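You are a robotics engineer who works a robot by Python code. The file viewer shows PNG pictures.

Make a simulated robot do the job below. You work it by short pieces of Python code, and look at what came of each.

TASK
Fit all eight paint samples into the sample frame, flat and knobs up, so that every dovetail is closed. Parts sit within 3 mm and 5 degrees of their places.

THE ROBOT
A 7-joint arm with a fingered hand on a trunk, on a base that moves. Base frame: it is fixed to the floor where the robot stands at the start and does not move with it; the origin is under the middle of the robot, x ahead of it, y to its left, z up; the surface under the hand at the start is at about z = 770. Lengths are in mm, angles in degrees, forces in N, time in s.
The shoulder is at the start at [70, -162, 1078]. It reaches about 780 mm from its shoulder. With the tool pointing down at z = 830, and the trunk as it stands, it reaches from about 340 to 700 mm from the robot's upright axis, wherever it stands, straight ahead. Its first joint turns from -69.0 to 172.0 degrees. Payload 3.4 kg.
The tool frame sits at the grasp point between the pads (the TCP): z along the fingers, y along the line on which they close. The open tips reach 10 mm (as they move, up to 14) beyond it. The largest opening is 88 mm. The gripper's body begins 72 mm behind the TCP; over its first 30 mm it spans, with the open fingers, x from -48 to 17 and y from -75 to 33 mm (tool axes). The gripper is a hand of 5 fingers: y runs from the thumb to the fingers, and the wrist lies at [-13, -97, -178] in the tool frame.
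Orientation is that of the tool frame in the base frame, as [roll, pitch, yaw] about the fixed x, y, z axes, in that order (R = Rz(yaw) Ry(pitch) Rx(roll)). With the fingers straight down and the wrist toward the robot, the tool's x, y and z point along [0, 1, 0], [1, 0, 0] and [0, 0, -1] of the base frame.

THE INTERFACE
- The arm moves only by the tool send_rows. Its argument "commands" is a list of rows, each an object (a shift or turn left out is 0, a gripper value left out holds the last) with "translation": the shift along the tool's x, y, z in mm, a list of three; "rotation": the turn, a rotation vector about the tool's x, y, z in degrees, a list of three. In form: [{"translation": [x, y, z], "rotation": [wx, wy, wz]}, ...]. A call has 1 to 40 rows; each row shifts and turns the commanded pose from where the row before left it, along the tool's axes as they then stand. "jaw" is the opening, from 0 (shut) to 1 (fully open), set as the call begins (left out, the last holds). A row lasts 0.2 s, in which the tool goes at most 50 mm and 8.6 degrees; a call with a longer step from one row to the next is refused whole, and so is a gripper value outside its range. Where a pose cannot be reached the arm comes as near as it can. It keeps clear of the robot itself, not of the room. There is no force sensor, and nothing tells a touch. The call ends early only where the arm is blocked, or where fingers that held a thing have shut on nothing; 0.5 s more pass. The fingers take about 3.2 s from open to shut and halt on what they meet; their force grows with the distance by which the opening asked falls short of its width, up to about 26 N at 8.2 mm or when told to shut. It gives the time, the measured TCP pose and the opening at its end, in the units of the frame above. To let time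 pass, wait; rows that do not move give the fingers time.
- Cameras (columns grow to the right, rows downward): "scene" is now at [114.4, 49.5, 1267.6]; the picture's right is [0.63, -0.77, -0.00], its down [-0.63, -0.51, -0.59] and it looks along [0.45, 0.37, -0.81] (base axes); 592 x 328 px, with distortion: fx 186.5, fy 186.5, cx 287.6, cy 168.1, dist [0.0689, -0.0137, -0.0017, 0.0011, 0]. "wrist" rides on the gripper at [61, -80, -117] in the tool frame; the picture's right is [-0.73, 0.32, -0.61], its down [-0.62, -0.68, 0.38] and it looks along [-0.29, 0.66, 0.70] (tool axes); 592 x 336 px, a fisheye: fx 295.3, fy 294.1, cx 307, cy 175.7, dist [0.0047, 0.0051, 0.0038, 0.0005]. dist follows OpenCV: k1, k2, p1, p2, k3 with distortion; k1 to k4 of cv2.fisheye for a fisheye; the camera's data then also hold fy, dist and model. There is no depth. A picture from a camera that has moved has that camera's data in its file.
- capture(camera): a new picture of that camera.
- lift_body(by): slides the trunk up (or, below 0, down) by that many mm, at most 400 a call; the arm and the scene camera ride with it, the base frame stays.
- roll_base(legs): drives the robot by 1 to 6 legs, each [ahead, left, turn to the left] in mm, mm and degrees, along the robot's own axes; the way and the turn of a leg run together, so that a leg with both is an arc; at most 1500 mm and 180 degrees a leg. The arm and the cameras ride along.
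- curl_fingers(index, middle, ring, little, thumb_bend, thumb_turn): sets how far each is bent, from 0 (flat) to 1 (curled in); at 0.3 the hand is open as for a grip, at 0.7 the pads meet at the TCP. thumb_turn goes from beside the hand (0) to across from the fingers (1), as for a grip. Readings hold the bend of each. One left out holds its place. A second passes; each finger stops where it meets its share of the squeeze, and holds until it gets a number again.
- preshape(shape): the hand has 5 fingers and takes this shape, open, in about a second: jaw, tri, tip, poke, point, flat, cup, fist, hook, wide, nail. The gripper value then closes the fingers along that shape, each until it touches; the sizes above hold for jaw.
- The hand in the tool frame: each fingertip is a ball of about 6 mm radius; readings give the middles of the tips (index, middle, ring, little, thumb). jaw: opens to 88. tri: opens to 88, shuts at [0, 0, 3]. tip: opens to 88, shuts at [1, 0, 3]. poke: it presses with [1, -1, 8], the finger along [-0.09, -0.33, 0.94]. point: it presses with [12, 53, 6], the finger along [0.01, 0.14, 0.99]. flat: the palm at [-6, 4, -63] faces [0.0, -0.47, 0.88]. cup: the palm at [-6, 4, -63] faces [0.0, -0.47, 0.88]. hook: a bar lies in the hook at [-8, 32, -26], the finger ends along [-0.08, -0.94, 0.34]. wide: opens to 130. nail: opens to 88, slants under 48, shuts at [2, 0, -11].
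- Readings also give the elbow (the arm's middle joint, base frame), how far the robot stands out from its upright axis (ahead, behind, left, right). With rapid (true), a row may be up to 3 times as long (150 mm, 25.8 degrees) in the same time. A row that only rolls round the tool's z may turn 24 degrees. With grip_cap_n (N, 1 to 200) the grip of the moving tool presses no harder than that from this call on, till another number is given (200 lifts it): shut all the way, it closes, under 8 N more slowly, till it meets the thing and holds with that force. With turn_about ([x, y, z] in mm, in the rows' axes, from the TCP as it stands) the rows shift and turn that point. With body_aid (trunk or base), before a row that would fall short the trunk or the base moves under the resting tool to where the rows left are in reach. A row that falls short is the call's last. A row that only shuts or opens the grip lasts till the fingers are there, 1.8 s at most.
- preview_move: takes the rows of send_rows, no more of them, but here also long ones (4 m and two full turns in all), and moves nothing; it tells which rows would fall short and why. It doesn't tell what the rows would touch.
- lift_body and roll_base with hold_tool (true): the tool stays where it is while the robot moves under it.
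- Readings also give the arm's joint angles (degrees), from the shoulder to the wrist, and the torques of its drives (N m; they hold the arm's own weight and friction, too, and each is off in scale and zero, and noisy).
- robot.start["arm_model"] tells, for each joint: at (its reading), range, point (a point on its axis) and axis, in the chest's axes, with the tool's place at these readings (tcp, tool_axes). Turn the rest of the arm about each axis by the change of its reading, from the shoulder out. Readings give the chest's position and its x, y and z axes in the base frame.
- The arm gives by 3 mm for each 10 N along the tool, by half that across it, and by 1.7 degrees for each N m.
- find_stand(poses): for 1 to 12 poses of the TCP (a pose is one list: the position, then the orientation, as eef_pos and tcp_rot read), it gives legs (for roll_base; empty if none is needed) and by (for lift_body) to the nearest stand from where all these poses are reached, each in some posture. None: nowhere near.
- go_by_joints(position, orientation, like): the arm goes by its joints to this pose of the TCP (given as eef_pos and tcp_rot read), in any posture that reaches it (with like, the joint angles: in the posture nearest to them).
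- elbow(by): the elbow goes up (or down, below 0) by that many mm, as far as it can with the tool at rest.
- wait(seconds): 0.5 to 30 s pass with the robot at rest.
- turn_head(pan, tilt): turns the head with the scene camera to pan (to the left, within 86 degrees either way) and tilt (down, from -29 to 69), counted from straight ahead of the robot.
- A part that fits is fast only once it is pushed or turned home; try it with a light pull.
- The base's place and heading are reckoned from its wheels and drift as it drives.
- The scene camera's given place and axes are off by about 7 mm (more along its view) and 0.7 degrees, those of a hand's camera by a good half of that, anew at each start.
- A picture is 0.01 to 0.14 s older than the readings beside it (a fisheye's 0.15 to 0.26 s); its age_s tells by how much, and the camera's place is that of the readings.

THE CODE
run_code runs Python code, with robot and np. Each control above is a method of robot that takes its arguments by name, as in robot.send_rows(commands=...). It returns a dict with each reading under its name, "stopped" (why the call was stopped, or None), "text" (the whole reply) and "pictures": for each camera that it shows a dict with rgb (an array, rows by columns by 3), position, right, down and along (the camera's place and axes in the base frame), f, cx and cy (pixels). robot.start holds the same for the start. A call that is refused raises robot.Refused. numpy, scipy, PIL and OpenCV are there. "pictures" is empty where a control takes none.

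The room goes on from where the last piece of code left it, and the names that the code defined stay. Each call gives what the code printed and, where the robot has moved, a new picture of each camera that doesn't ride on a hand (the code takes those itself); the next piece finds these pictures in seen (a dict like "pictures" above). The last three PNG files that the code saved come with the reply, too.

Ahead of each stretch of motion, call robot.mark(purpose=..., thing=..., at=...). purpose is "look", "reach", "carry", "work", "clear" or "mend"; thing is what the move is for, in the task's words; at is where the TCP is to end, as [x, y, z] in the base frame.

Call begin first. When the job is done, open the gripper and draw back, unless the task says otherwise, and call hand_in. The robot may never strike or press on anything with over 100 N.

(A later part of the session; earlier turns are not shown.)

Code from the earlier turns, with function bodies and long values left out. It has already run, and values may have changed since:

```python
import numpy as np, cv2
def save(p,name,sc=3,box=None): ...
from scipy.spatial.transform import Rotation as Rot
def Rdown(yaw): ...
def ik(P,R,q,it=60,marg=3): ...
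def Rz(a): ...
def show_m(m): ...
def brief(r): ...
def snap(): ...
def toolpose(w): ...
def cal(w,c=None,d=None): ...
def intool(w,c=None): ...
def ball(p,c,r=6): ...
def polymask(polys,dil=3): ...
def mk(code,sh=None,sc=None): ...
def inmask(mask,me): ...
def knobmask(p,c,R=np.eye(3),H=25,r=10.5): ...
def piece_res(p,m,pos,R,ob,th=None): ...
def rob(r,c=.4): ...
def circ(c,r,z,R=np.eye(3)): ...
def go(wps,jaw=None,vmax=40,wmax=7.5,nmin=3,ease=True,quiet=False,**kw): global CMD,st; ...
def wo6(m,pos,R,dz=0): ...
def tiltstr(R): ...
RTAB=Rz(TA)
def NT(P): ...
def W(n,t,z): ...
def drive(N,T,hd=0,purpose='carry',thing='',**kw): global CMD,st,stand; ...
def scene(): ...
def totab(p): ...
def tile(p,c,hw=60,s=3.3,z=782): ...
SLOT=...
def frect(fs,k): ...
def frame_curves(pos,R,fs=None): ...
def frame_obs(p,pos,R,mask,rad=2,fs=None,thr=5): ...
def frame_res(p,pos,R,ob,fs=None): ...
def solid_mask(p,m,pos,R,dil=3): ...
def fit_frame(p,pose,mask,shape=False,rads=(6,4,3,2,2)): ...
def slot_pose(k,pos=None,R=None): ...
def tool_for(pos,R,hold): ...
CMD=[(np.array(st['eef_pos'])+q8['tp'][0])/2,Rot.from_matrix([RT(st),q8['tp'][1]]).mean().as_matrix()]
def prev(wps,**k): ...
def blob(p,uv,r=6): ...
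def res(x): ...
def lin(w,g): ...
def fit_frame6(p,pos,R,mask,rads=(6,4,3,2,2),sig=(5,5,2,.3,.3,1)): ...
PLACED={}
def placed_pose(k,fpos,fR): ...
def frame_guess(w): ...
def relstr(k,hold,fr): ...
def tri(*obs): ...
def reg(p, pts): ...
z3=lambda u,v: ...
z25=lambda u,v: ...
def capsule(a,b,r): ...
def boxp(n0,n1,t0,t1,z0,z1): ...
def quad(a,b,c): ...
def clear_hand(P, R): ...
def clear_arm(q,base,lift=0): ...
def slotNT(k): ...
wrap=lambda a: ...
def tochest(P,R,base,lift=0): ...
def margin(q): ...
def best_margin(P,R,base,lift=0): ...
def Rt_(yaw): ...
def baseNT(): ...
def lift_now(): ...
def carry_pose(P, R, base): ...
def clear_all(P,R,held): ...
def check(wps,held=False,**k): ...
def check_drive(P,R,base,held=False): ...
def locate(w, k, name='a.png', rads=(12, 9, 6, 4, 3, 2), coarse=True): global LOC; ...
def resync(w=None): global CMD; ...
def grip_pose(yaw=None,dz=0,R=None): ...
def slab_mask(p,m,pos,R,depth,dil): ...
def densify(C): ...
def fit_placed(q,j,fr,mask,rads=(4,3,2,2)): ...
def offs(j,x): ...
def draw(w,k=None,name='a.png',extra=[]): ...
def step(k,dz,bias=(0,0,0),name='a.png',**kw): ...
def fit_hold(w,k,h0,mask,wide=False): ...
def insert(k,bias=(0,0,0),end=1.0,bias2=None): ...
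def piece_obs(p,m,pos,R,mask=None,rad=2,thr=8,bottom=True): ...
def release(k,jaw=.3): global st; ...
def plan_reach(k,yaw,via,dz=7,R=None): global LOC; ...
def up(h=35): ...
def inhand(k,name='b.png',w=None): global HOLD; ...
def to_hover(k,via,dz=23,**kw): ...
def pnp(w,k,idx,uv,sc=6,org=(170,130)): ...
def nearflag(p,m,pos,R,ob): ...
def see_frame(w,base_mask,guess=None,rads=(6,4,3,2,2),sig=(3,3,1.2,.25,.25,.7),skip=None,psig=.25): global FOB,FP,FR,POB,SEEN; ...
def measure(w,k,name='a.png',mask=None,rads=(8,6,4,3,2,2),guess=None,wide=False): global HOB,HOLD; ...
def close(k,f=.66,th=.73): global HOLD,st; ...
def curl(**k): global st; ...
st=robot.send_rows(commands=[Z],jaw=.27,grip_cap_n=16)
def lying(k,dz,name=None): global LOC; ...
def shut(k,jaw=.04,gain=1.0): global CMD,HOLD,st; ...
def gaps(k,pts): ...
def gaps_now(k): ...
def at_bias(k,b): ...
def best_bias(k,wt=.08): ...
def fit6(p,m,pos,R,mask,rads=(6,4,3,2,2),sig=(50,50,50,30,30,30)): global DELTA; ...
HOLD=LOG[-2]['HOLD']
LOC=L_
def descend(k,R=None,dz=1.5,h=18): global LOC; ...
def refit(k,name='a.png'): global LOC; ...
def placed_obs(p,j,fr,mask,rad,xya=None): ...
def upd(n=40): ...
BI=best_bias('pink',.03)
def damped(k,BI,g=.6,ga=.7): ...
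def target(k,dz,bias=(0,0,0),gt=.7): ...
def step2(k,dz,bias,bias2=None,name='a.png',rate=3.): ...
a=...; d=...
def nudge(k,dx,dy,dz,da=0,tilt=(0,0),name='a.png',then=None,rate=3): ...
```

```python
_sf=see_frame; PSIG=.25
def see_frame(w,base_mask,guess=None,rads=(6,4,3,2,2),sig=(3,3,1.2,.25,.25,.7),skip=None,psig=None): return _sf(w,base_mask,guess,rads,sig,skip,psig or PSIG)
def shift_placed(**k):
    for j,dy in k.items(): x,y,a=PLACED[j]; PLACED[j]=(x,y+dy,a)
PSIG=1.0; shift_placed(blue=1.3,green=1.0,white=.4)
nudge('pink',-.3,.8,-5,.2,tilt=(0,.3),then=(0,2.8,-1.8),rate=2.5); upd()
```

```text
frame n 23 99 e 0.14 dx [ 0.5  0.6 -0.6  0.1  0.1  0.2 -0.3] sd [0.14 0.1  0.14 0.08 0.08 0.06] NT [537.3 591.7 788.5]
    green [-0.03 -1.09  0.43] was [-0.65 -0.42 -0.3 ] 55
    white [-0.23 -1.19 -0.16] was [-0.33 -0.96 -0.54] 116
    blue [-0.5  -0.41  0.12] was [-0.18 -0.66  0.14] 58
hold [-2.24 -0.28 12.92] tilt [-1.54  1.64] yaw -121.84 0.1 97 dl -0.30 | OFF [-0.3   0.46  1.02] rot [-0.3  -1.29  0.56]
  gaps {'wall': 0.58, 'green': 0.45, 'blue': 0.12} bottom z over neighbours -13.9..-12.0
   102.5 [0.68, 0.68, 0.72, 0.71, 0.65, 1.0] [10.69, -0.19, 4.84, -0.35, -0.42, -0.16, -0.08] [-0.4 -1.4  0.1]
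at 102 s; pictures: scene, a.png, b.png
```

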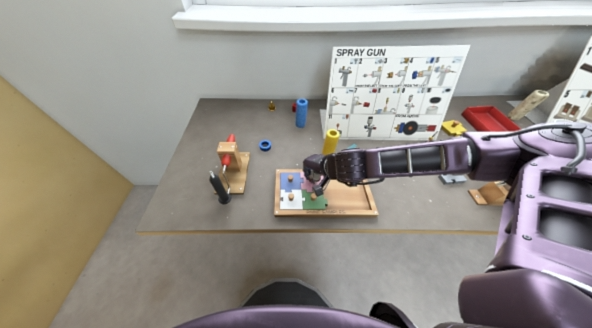

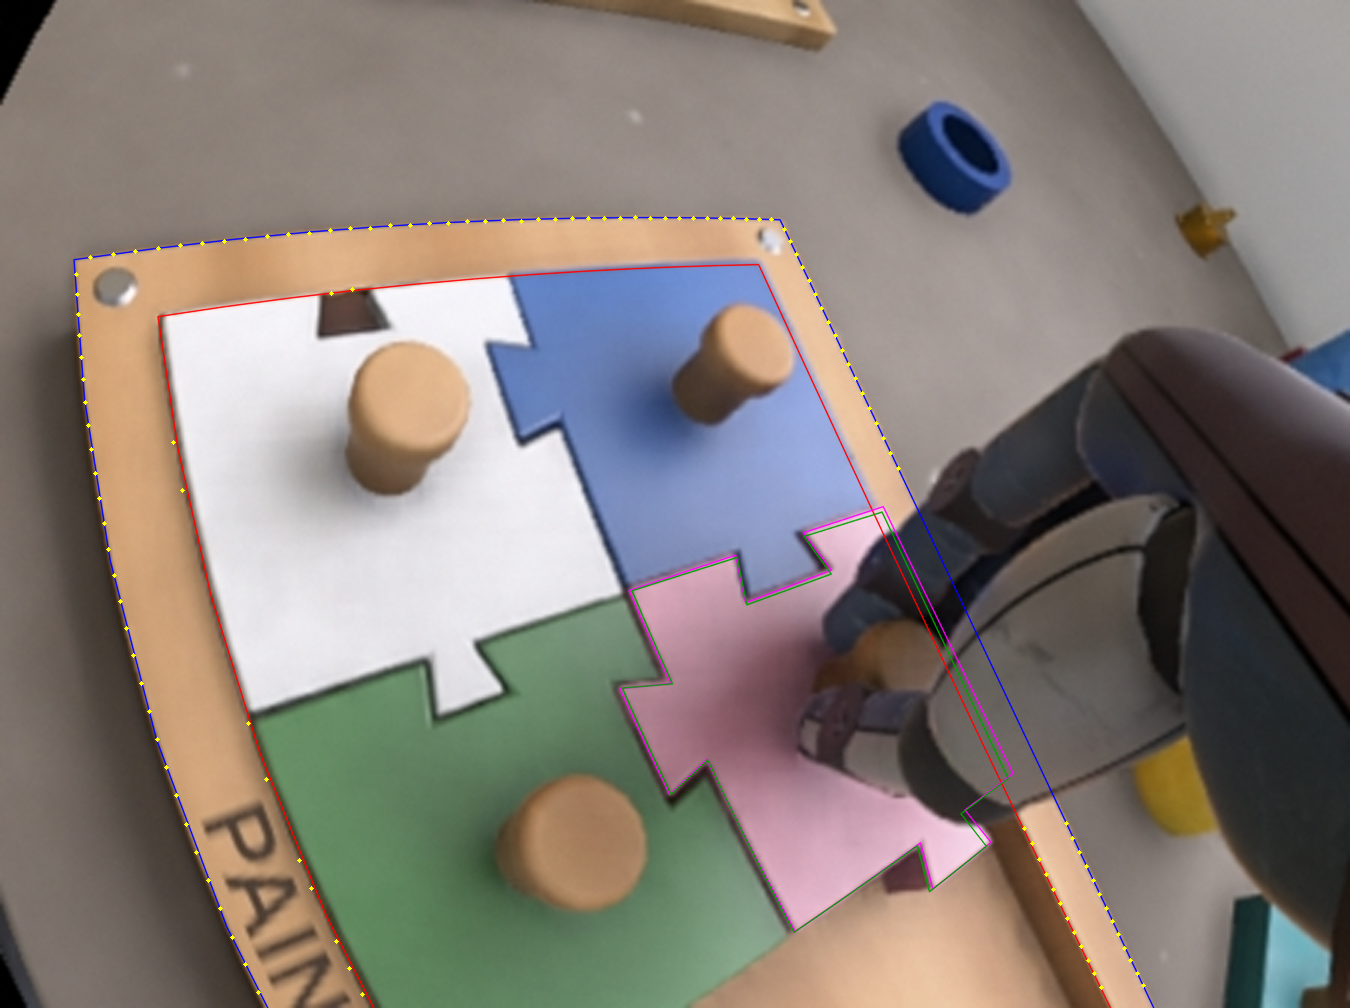

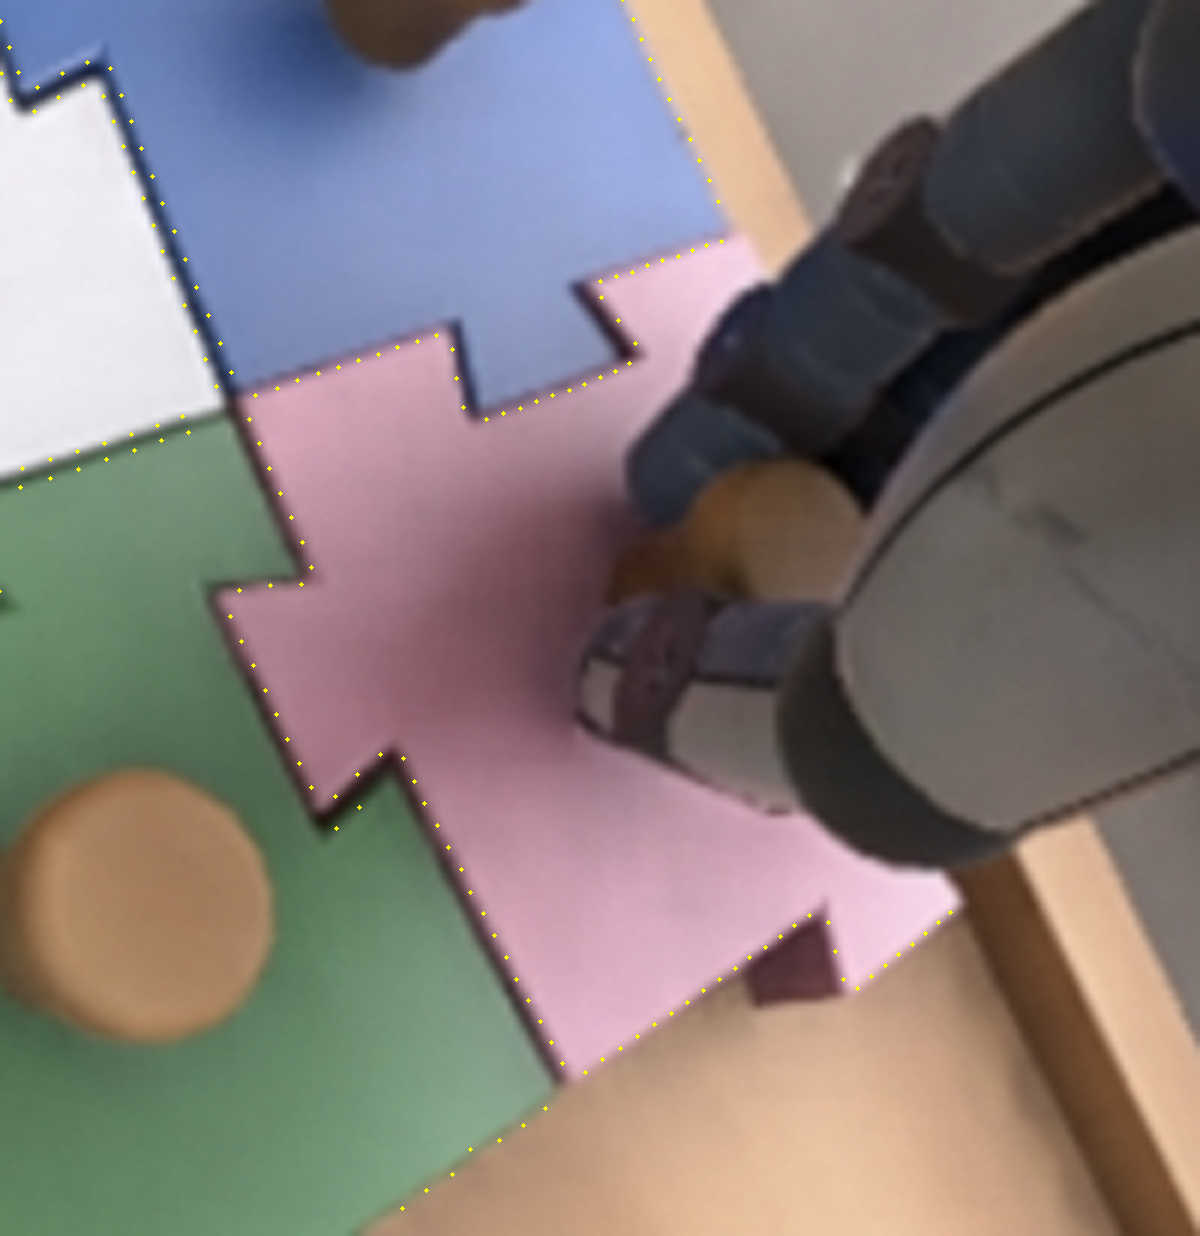

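```python
PSIG=.4; release('pink'); upd(); PSIG=.25; BOTTOM=True; DPRI=(0,.35)
qn=np.array(st['joint angles'])
for lift in (0,100,200):
    out=[]
    for x,y in ((400,100),(400,0),(500,100),(500,0),(500,-150),(580,0),(580,-150),(500,-300)):
        P=np.array([x,y,805-1078-lift]); q,ok=ik(P,Rdown(110),qn,200,8); a=110
        while ok and a<300:
            q2,o=ik(P,Rdown(a+5),q,80,8)
            if not o: break
            q=q2;a+=5
        out.append('(%d,%d):%d %s'%(x,y,a if ok else -1,q.round().astype(int).tolist()))
    print(lift,*out,sep='\n   ')
def lean(R,n,t=0): return Rot.from_rotvec([-t,n,0],degrees=True).as_matrix()@R
for y in (0,15,30,45,60): print('grey',y,[(l,round(clear_hand(np.array([616,176,795]),lean(Rdown(y),l))[0])) for l in (0,4,8)])
for y in (20,30,40,50): print('yellow',y,[(l,round(clear_hand(np.array([838,57,795]),lean(Rdown(y),0,-l))[0])) for l in (0,4,8)])
```

```text
103.7 25.2 [0.58, 0.58, 0.59, 0.58, 0.58, 1.0]
 frame n 22 98 e 0.14 dx [-0.4  0.2 -0.4  0.  -0.   0.  -0.4] sd [0.13 0.1  0.14 0.08 0.07 0.06] NT [537.3 591.7 788.6]
    green [-0.11 -1.03  0.34] was [-0.03 -1.09  0.43] 53
    white [-0.23 -1.14 -0.26] was [-0.23 -1.19 -0.16] 116
    blue [-0.55 -0.39 -0.04] was [-0.5  -0.41  0.12] 64
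hold [-2.62 -0.31 14.4 ] tilt [-2.66  2.47] yaw -121.97 0.11 85 dl -0.29 | OFF [-0.36  0.34 -0.86] rot [0.21 0.01 0.45]
0
   (400,100):170 [99, 17, -121, 110, -107, 25, -157]
   (400,0):165 [98, 37, -121, 120, -108, 27, -164]
   (500,100):155 [96, 14, -117, 90, -95, 28, -164]
   (500,0):150 [99, 30, -122, 100, -98, 25, -164]
   (500,-150):135 [108, 49, -135, 106, -98, 20, -164]
   (580,0):135 [89, 25, -109, 82, -100, 35, -161]
   (580,-150):120 [93, 45, -114, 89, -103, 33, -156]
   (500,-300):110 [103, 70, -127, 103, -104, 30, -159]
100
   (400,100):175 [91, 8, -134, 97, -116, 10, -156]
   (400,0):-1 [76, 30, -115, 120, -156, 70, -87]
   (500,100):155 [84, 10, -123, 79, -102, 19, -164]
   (500,0):150 [86, 25, -126, 90, -110, 16, -159]
   (500,-150):135 [85, 48, -124, 96, -114, 17, -160]
   (580,0):135 [80, 20, -116, 71, -101, 23, -162]
   (580,-150):120 [84, 38, -122, 79, -110, 19, -149]
   (500,-300):115 [89, 62, -132, 90, -103, 11, -164]
200
   (400,100):-1 [82, -13, -139, 92, -156, 52, -44]
   (400,0):-1 [79, 9, -139, 100, -156, 53, -65]
   (500,100):150 [73, 1, -133, 61, -108, 8, -153]
   (500,0):-1 [70, 18, -123, 81, -156, 39, -88]
   (500,-150):145 [77, 33, -139, 73, -154, -8, -121]
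   (580,0):130 [71, 8, -130, 50, -90, 9, -164]
   (580,-150):120 [75, 24, -139, 58, -128, 0, -121]
   (500,-300):130 [75, 46, -139, 64, -154, -18, -118]
grey 0 [(0, 13), (4, 15), (8, 9)]
grey 15 [(0, 16), (4, 18), (8, 19)]
grey 30 [(0, 12), (4, 16), (8, 22)]
grey 45 [(0, 7), (4, 11), (8, 17)]
grey 60 [(0, -5), (4, 0), (8, 6)]
yellow 20 [(0, -17), (4, -15), (8, -12)]
yellow 30 [(0, -4), (4, -1), (8, 3)]
yellow 40 [(0, 11), (4, 14), (8, 17)]
yellow 50 [(0, 25), (4, 29), (8, 30)]
at 104 s; pictures: scene, a.png, b.png
```

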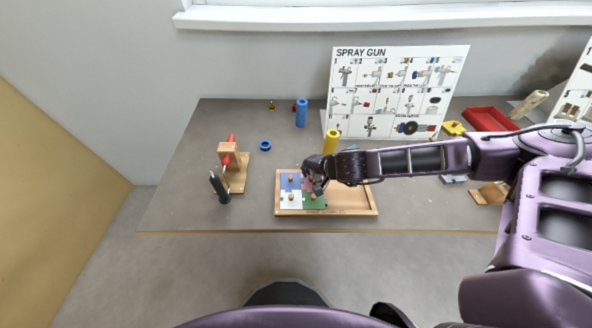

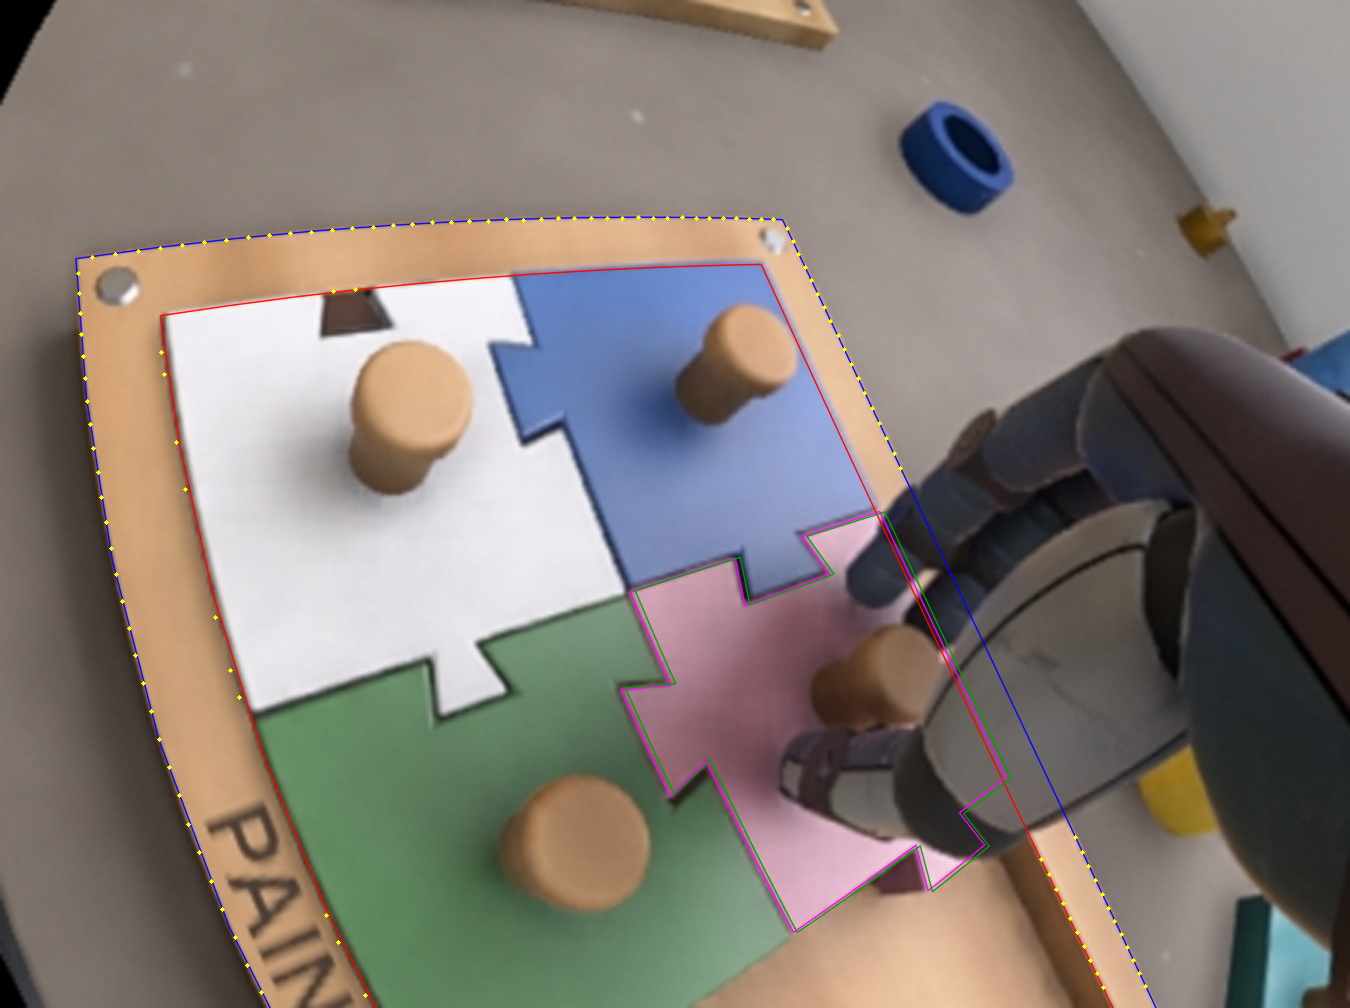

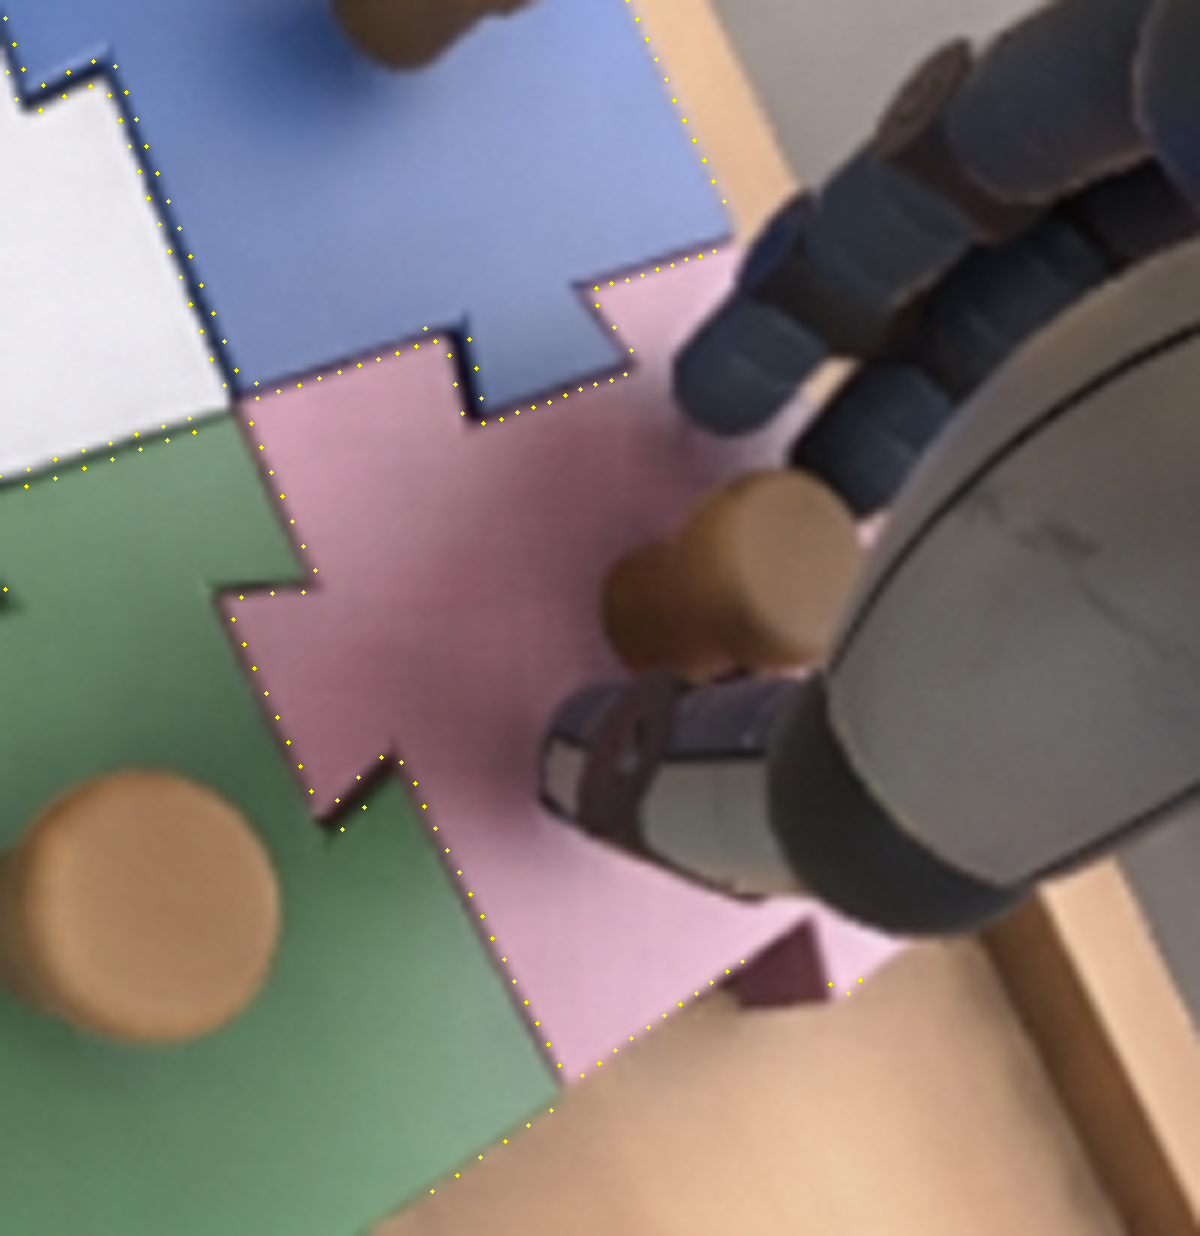

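```python
BG=(135,615,-18); BP=(85,790,-25)
Rgr=lean(Rdown(35),3)
print(best_margin([616,176,795],Rgr,BG),best_margin([612,280,870],Rgr,BG),best_margin([572,558,803],Rdown(28),BP),sep='\n')
Pc,Rc=carry_pose([610,285,872],Rgr,BG); print(NT(Pc))
wps=[up(),(Pc,Rc)]
ok,c=check(wps); c2=check_drive(Pc,Rc,BG)
```

```text
(20, array([  98.2221127 ,   40.11606606, -125.57823772,   83.84783292, -119.87910262,   60.62307262,  -84.36012983]))
(10, array([ 113.07176693,   30.85445668, -129.9855557 ,   99.06782   , -109.91661306,   70.45108624,  -71.26195167]))
(10, array([ 104.77240708,    2.06595755, -131.71557402,   89.38533374, -106.6242258 ,   70.31187615,  -49.76168941]))
[673.9104769  532.57222842 872.        ]
clear 76yr 76yr 76yr 72yr 66yr 59yr 51yr 43yr 32yr 20yr 9yr -5yr -3yr 0yr
every row is in reach
drive clear (np.float64(-0.15227217129811788), np.str_('yroll'))
at 104 s; pictures: scene
```

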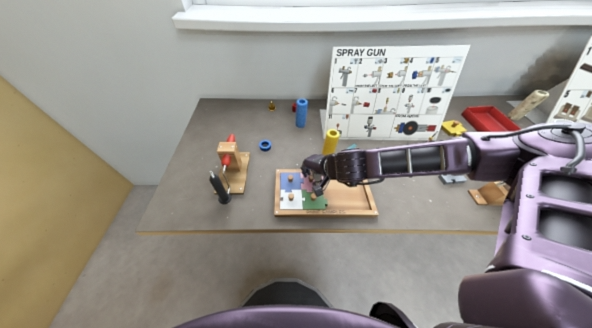

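```python
Pc,Rc=carry_pose([580,320,880],Rgr,BG); print(NT(Pc))
wps=[up(),(Pc,Rc)]
ok,c=check(wps); c2=check_drive(Pc,Rc,BG)
if ok and min(c,c2)>25:
    robot.mark(purpose='reach',thing='grey paint sample',at=W(616,176,795).round(0).tolist())
    go(wps,jaw=.34); drive(*BG,purpose=None); w=snap(); resync(); locate(w,'grey','c.png'); pS=scene(); save(pS,'a.png',3)
```

```text
[634.35510427 556.24441666 880.        ]
clear 76yr 76yr 76yr 73yr 69yr 65yr 60yr 56yr 51yr 43yr 35yr 25yr 17yr 13yr
every row is in reach
drive clear (np.float64(13.665506915214987), np.str_('yroll'))
at 104 s; pictures: scene
```

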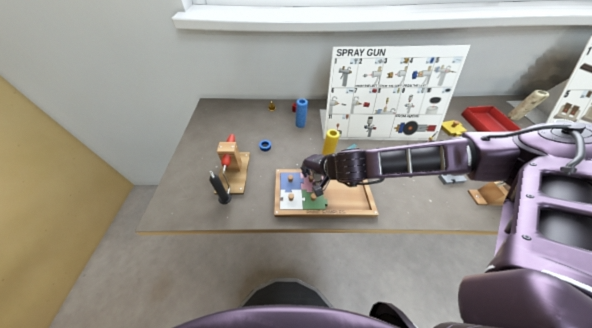

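```python
Pc,Rc=carry_pose([562,290,900],Rgr,BG); print(NT(Pc))
wps=[up(),(Pc,Rc)]
ok,c=check(wps); c2=check_drive(Pc,Rc,BG)
if ok and min(c,c2)>25:
    robot.mark(purpose='reach',thing='grey paint sample',at=W(616,176,795).round(0).tolist())
    go(wps,jaw=.34); drive(*BG,purpose=None); w=snap(); resync(); locate(w,'grey','c.png'); pS=scene(); save(pS,'a.png',3)
```

```text
[626.80441817 522.08322318 900.        ]
clear 76yr 76yr 76yr 73yr 69yr 66yr 64yr 61yr 57yr 51yr 42yr 37yr 37yr 39yr
every row is in reach
drive clear (np.float64(39.07720623395079), np.str_('yroll'))
{'stopped': None, 't': 106.9, 'eef_pos': [475.5, 661.7, 902.0], 'tcp_rot': [-178.6, 2.4, 67.8], 'finger_gap': 28.0, 'joint angles': [122.3, 35.6, -132.1, 114.1, -108.5, 74.6, -65.4], 'robot x, y, heading': [-59.0, 702.4, 15.0], 'chest position': [-59.0, 702.8, 1078.3]}
  read-cmd [-0.6 -0.7  2. ] [-0.07 -0.32 -0.22]
{'stopped': None, 't': 108.7, 'eef_pos': [469.6, 421.7, 901.9], 'tcp_rot': [-178.5, 2.3, 49.5], 'finger_gap': 28.0, 'joint angles': [122.2, 35.7, -132.1, 114.2, -108.7, 74.6, -65.3], 'robot x, y, heading': [-20.6, 630.7, -3.4], 'chest position': [-23.5, 630.7, 1079.1]}
  NT [138.  615.8   0. ] -17.9 read-cmd [-4.9 -2.1  1.9]
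in tool [-15.57 130.12 115.55] tilt [-2.24 -1.37] yaw -26.74 0.06 105 NT [617.8 175.9 783.6] 8.2
at 109 s; pictures: scene, c.png, a.png
```

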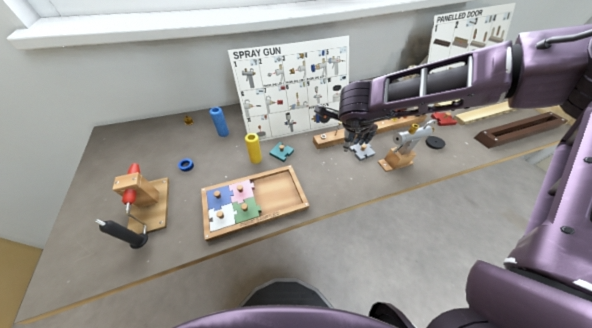

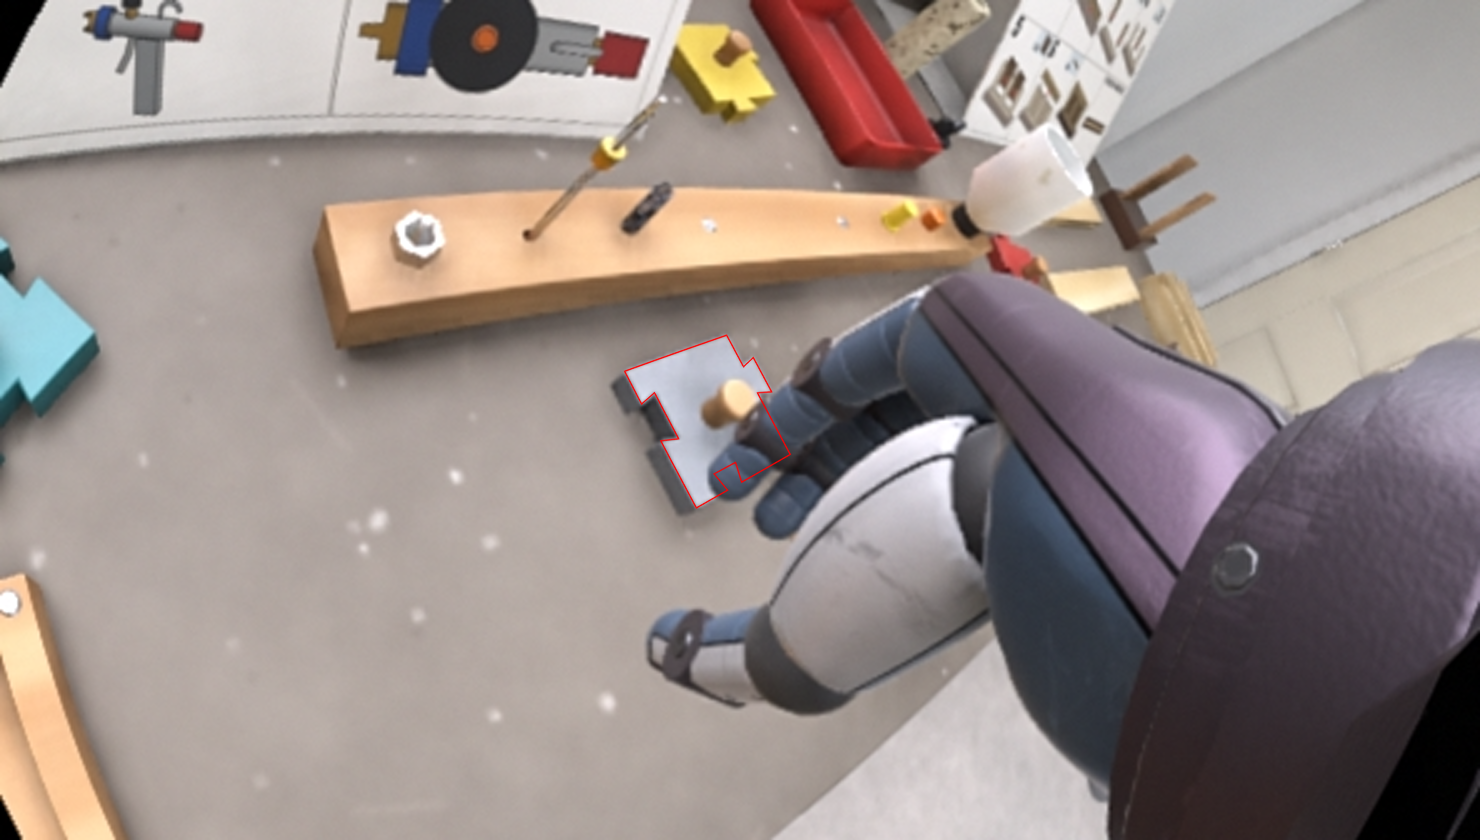

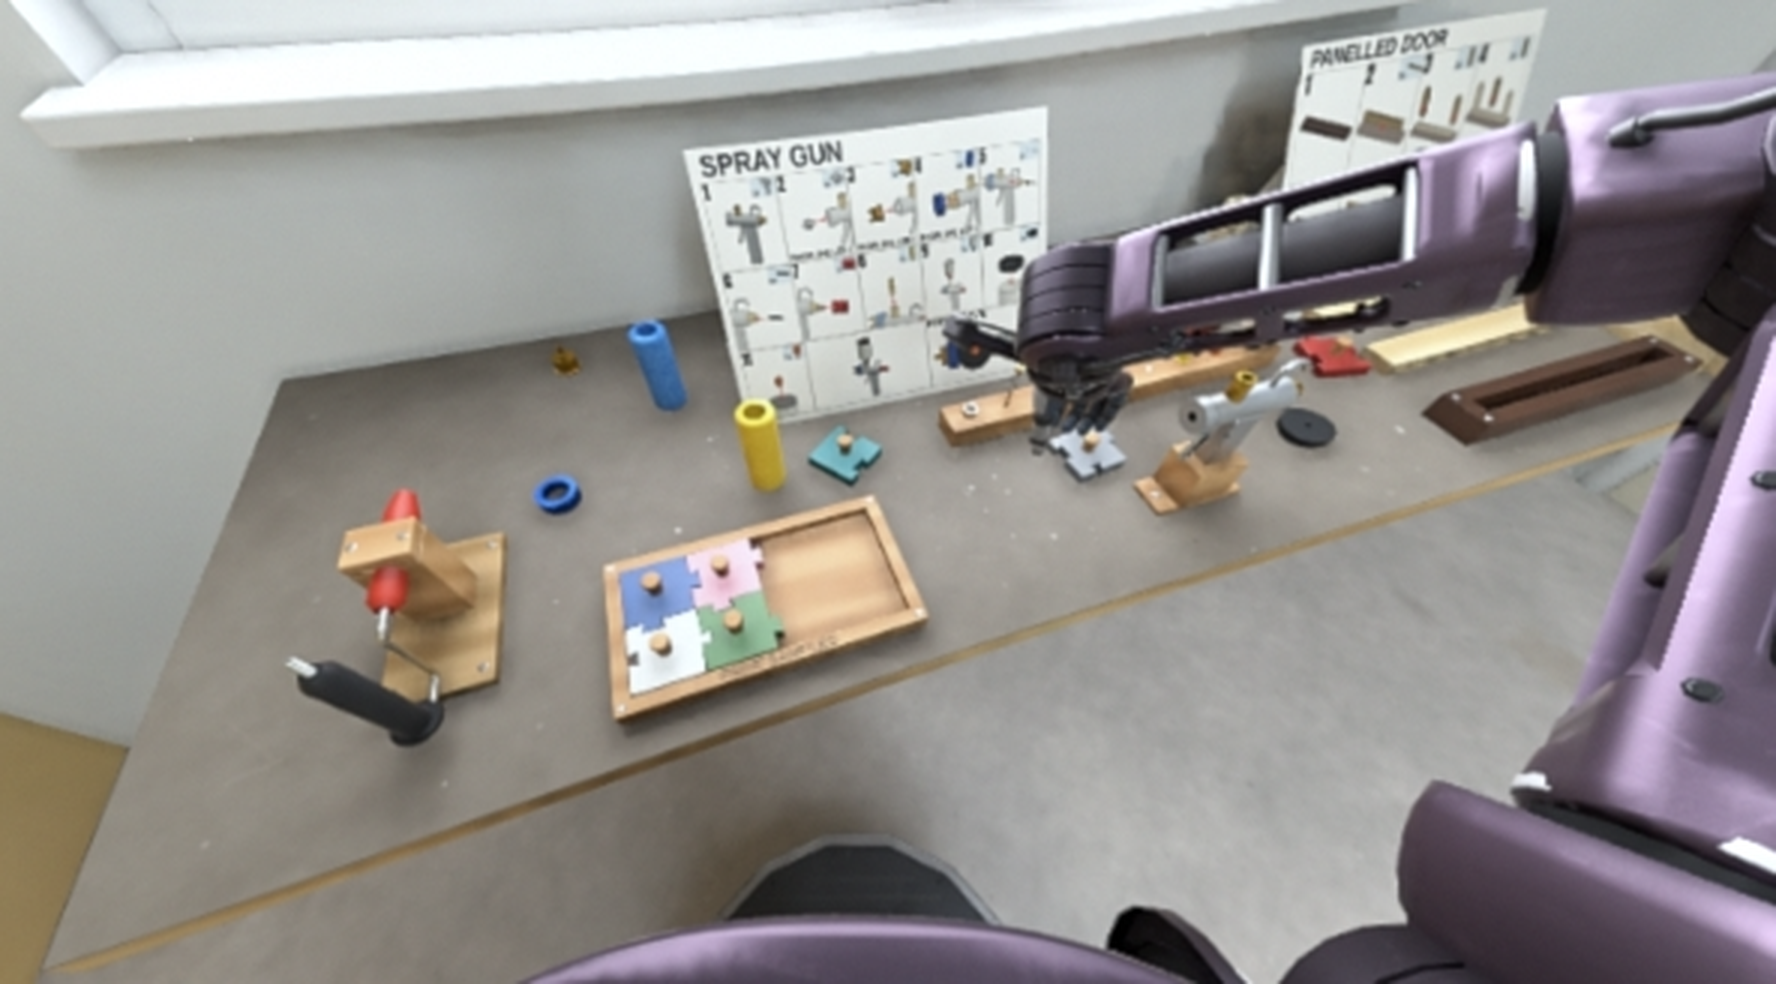

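```python
Rw=RTAB@Rgr
X=CMD[0]+CMD[1]@LOC[0]; RX=CMD[1]@LOC[1]; P,R=grip_pose(None,28,Rw)
wps=[(W(612,245,868),Rw),(P+W(4,0,0),Rw)]
ok,c=check(wps); q_=best_margin(NT(P)-[0,0,28],Rgr,baseNT())[1]; print(clear_arm(q_,baseNT()))
if ok and c>12:
    go(wps,vmax=30); LOC=(R.T@(X-CMD[0]),R.T@RX); refit('grey','b.png'); pS=scene(); save(pS,'a.png',8,(300,90,460,185))
```

```text
clear 72gu 62gu 43ne 41gu 23gu 15gu
every row is in reach
(np.float64(65.34597160315948), np.str_('gun'))
{'stopped': None, 't': 110.7, 'eef_pos': [558.3, 329.6, 824.7], 'tcp_rot': [-178.2, 2.4, 49.5], 'finger_gap': 28.0, 'joint angles': [101.1, 40.6, -123.6, 84.7, -117.6, 63.8, -87.2], 'robot x, y, heading': [-20.5, 630.6, -3.4], 'chest position': [-23.2, 630.8, 1079.0]}
  read-cmd [1.3 2.5 1.2] [ 0.09  0.02 -0.04]
in tool [-3.34  0.87 38.69] tilt [-2.6  -1.66] yaw -26.49 0.08 104 -0.3
at 111 s; pictures: scene, b.png, a.png
```

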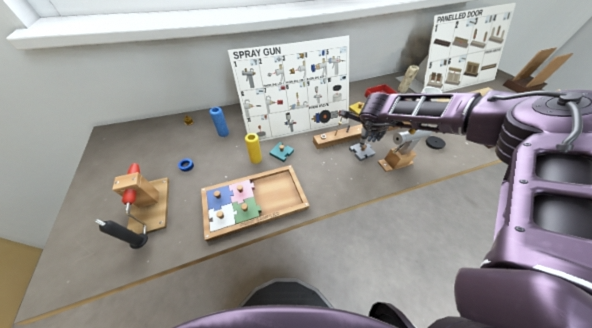

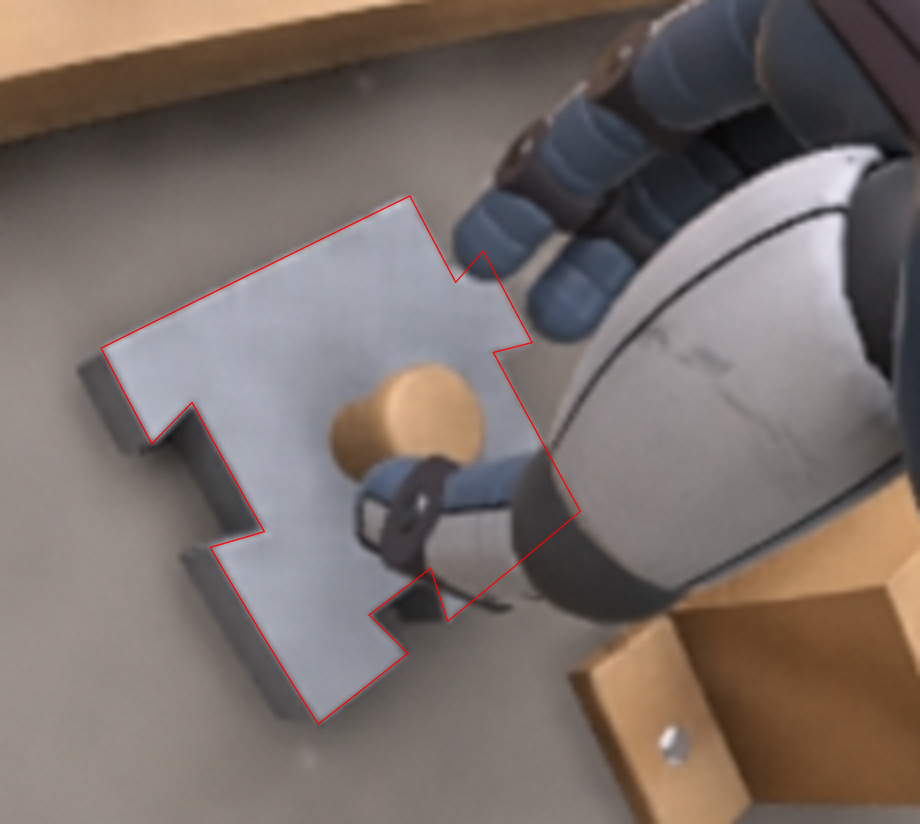

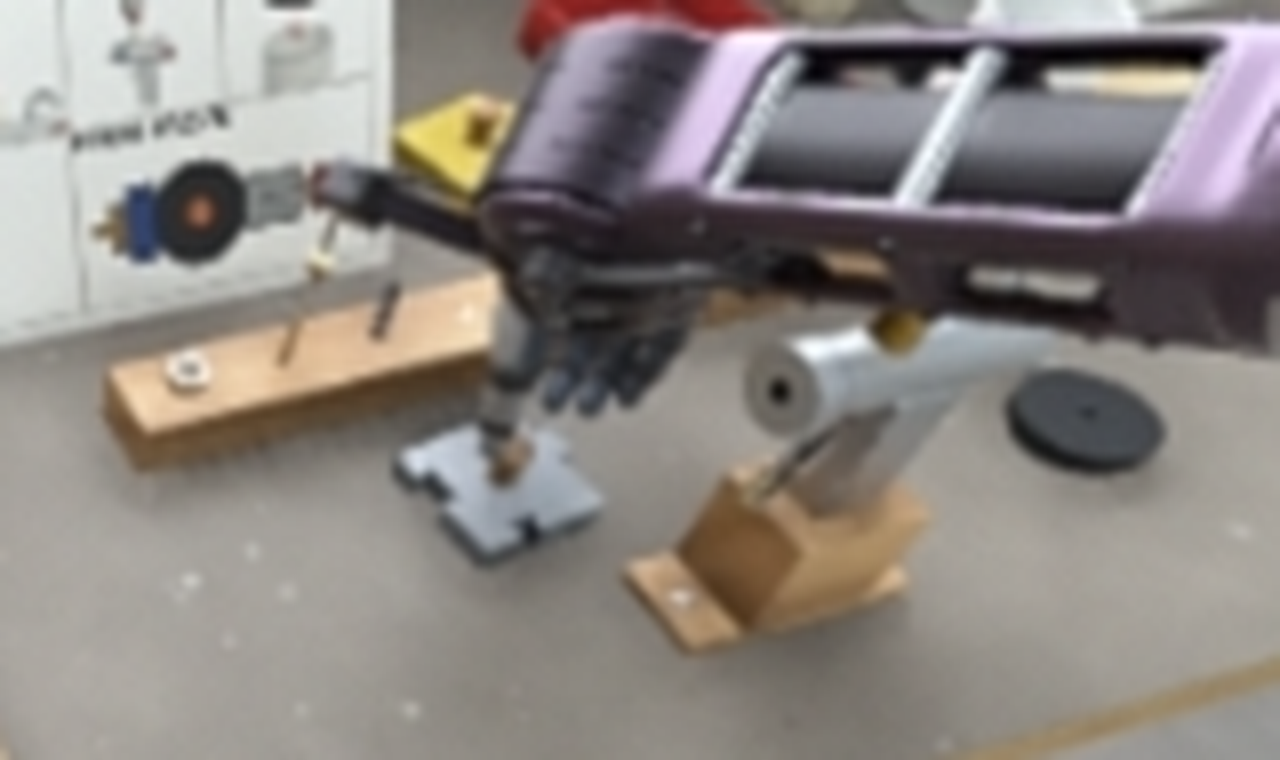

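```python
GOFF=np.array([-.3,2.2,11.8])
pos=descend('grey',h=14)
if np.abs(pos-GOFF)[:2].max()<3.5 and abs(pos[2]-GOFF[2])<4.5: pos=shut('grey')
Pc,Rc=carry_pose([565,535,875],Rdown(32),BP); print(NT(Pc))
wps=[(CMD[0]+[0,0,30],CMD[1],1.6),(W(610,250,858),Rw),(Pc,Rc)]
ok,c=check(wps,True); c2=check_drive(Pc,Rc,BP,True)
```

```text
{'stopped': None, 't': 112.0, 'eef_pos': [551.7, 325.3, 798.4], 'tcp_rot': [-178.3, 2.4, 49.5], 'finger_gap': 28.0, 'joint angles': [98.2, 40.7, -124.2, 84.6, -120.4, 62.0, -84.6], 'robot x, y, heading': [-20.5, 630.6, -3.4], 'chest position': [-23.3, 630.7, 1079.0]}
  read-cmd [-0.9  0.   0.1] [ 0.03 -0.05 -0.04]
in tool [-0.19  2.68 15.18] tilt [-2.73 -1.65] yaw -26.53 0.08 96 -0.17
113.7 None 6.7 [0.69, 0.66, 0.71, 0.71, 0.67, 1.0] [[5.4, 7.5, 2.8], [-10.3, 9.9, 2.7], [-0.2, -9.0, 2.3]]
hold [-2.2   2.27 10.86] tilt [-2.98 -1.4 ] yaw -24.64 0.07 103
[645.88031068 421.93075678 875.        ]
clear 13gu 11gu 12gu 30gu 34ne 32bi 29bi 37bi 56ra 68ra 72yr
every row is in reach
drive clear (np.float64(57.77327895421723), 'yroll*')
at 114 s; pictures: scene, a.png, c.png
```

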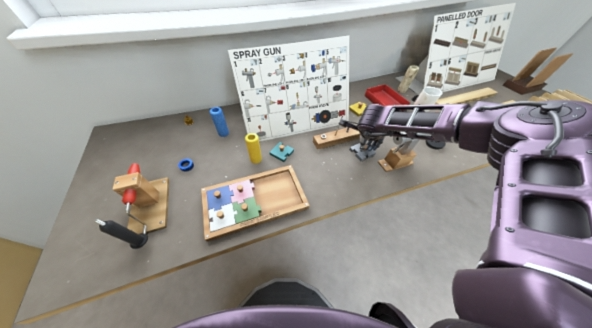

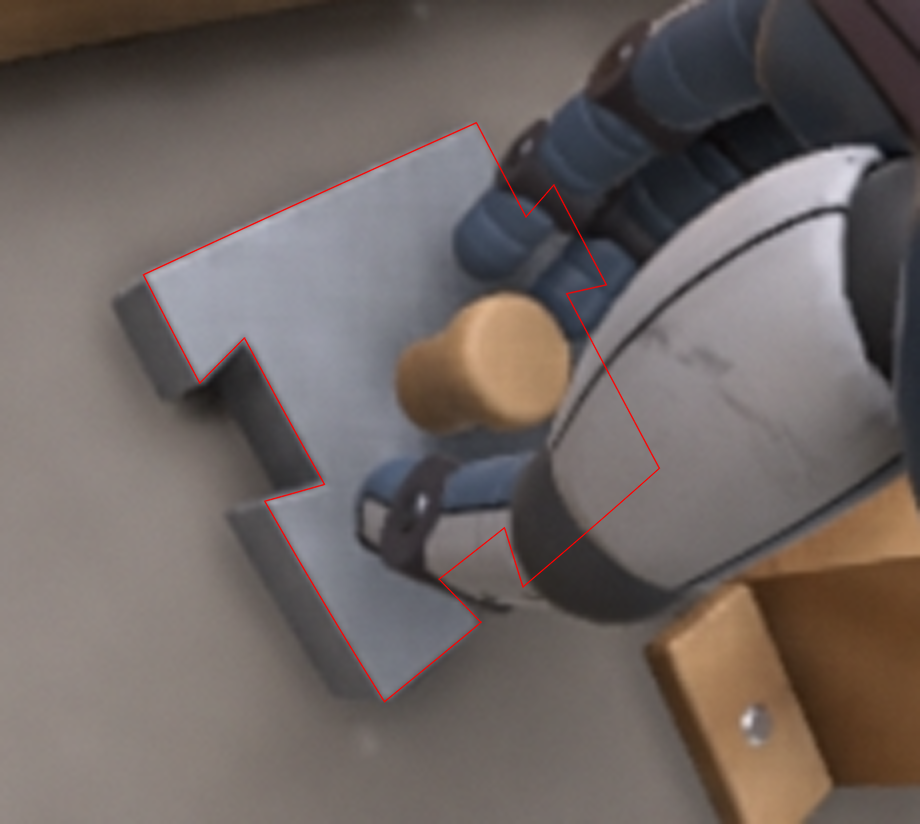

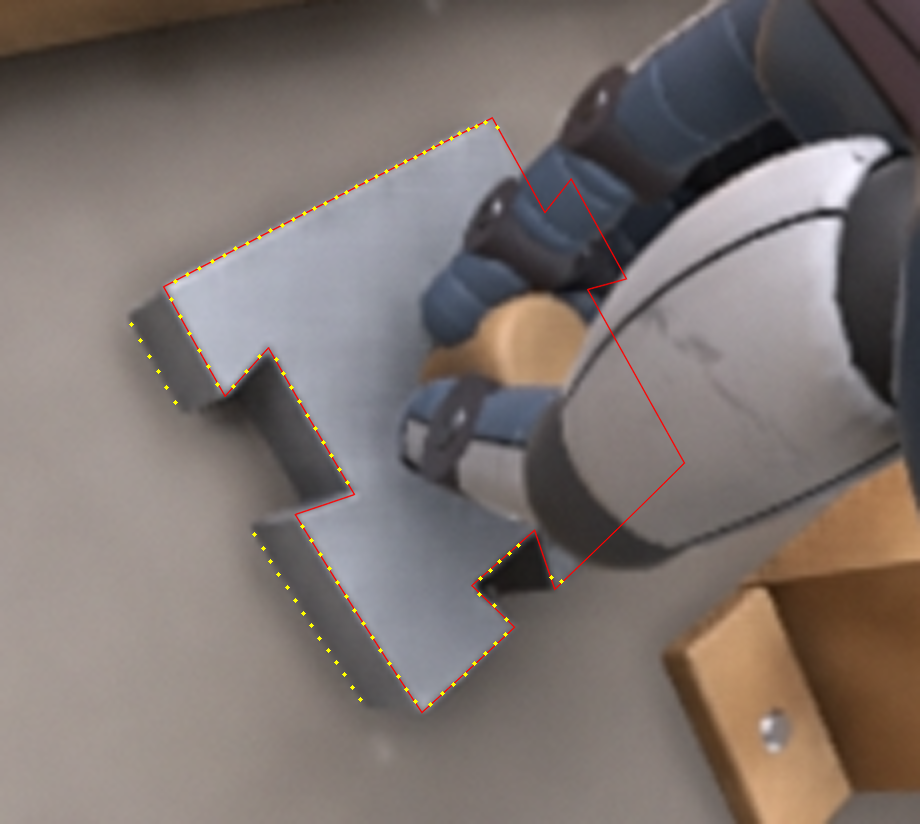

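```python
wps[0]=(CMD[0]+W(3,5,28),CMD[1],1.6)
robot.mark(purpose='carry',thing='grey paint sample',at=W(572,558,803).round(0).tolist())
go(wps); pos=inhand('grey',None); print(st['bend'])
if np.abs(pos-GOFF).max()<6:
    drive(*BP,purpose=None); w=snap(); resync(); measure(w,'grey',wide=True,rads=(12,9,6,4,3,2,2)); print(st['bend'])
```

```text
{'stopped': None, 't': 116.3, 'eef_pos': [518.7, 571.4, 874.1], 'tcp_rot': [-179.8, -0.1, 53.7], 'finger_gap': 7.8, 'joint angles': [113.6, 9.8, -127.6, 95.9, -103.9, 71.6, -59.1], 'robot x, y, heading': [-20.5, 630.6, -3.4], 'chest position': [-23.7, 631.6, 1077.9]}
  read-cmd [-1.   1.2 -0.9] [0.2 0.1 0.1]
hold [-2.44  0.95 10.45] tilt [-1.98  1.32] yaw -28.51 0.11 108
[0.68, 0.67, 0.71, 0.71, 0.66, 1.0]
{'stopped': None, 't': 117.9, 'eef_pos': [411.9, 659.0, 872.5], 'tcp_rot': [-179.7, -0.1, 46.5], 'finger_gap': 7.8, 'joint angles': [113.6, 9.9, -127.7, 96.1, -104.1, 71.6, -59.0], 'robot x, y, heading': [-120.6, 792.7, -10.8], 'chest position': [-119.4, 788.1, 1077.7]}
  NT [ 81.7 797.6   0. ] -25.3 read-cmd [ 4.6 -4.2 -2.5]
 frame n 38 82 e 0.10 dx [ 2.   2.   1.2  0.2  0.1 -0.4 -0.2] sd [0.12 0.15 0.22 0.18 0.14 0.05] NT [540.  591.  787.4]
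    blue [-0.75 -0.23  0.02] was [-0.55 -0.39 -0.04] 38
    pink [-1.02  0.02  0.42] was [-0.36  0.34  0.45] 87
hold [-2.2   1.18 10.73] tilt [-2.92  1.48] yaw -27.39 0.11 109 dl -0.08 | OFF [-13.22 -25.06  71.22] rot [ 2.9  -1.83  2.57]
[0.69, 0.67, 0.71, 0.71, 0.66, 1.0]
at 118 s; pictures: scene, a.png, b.png
```

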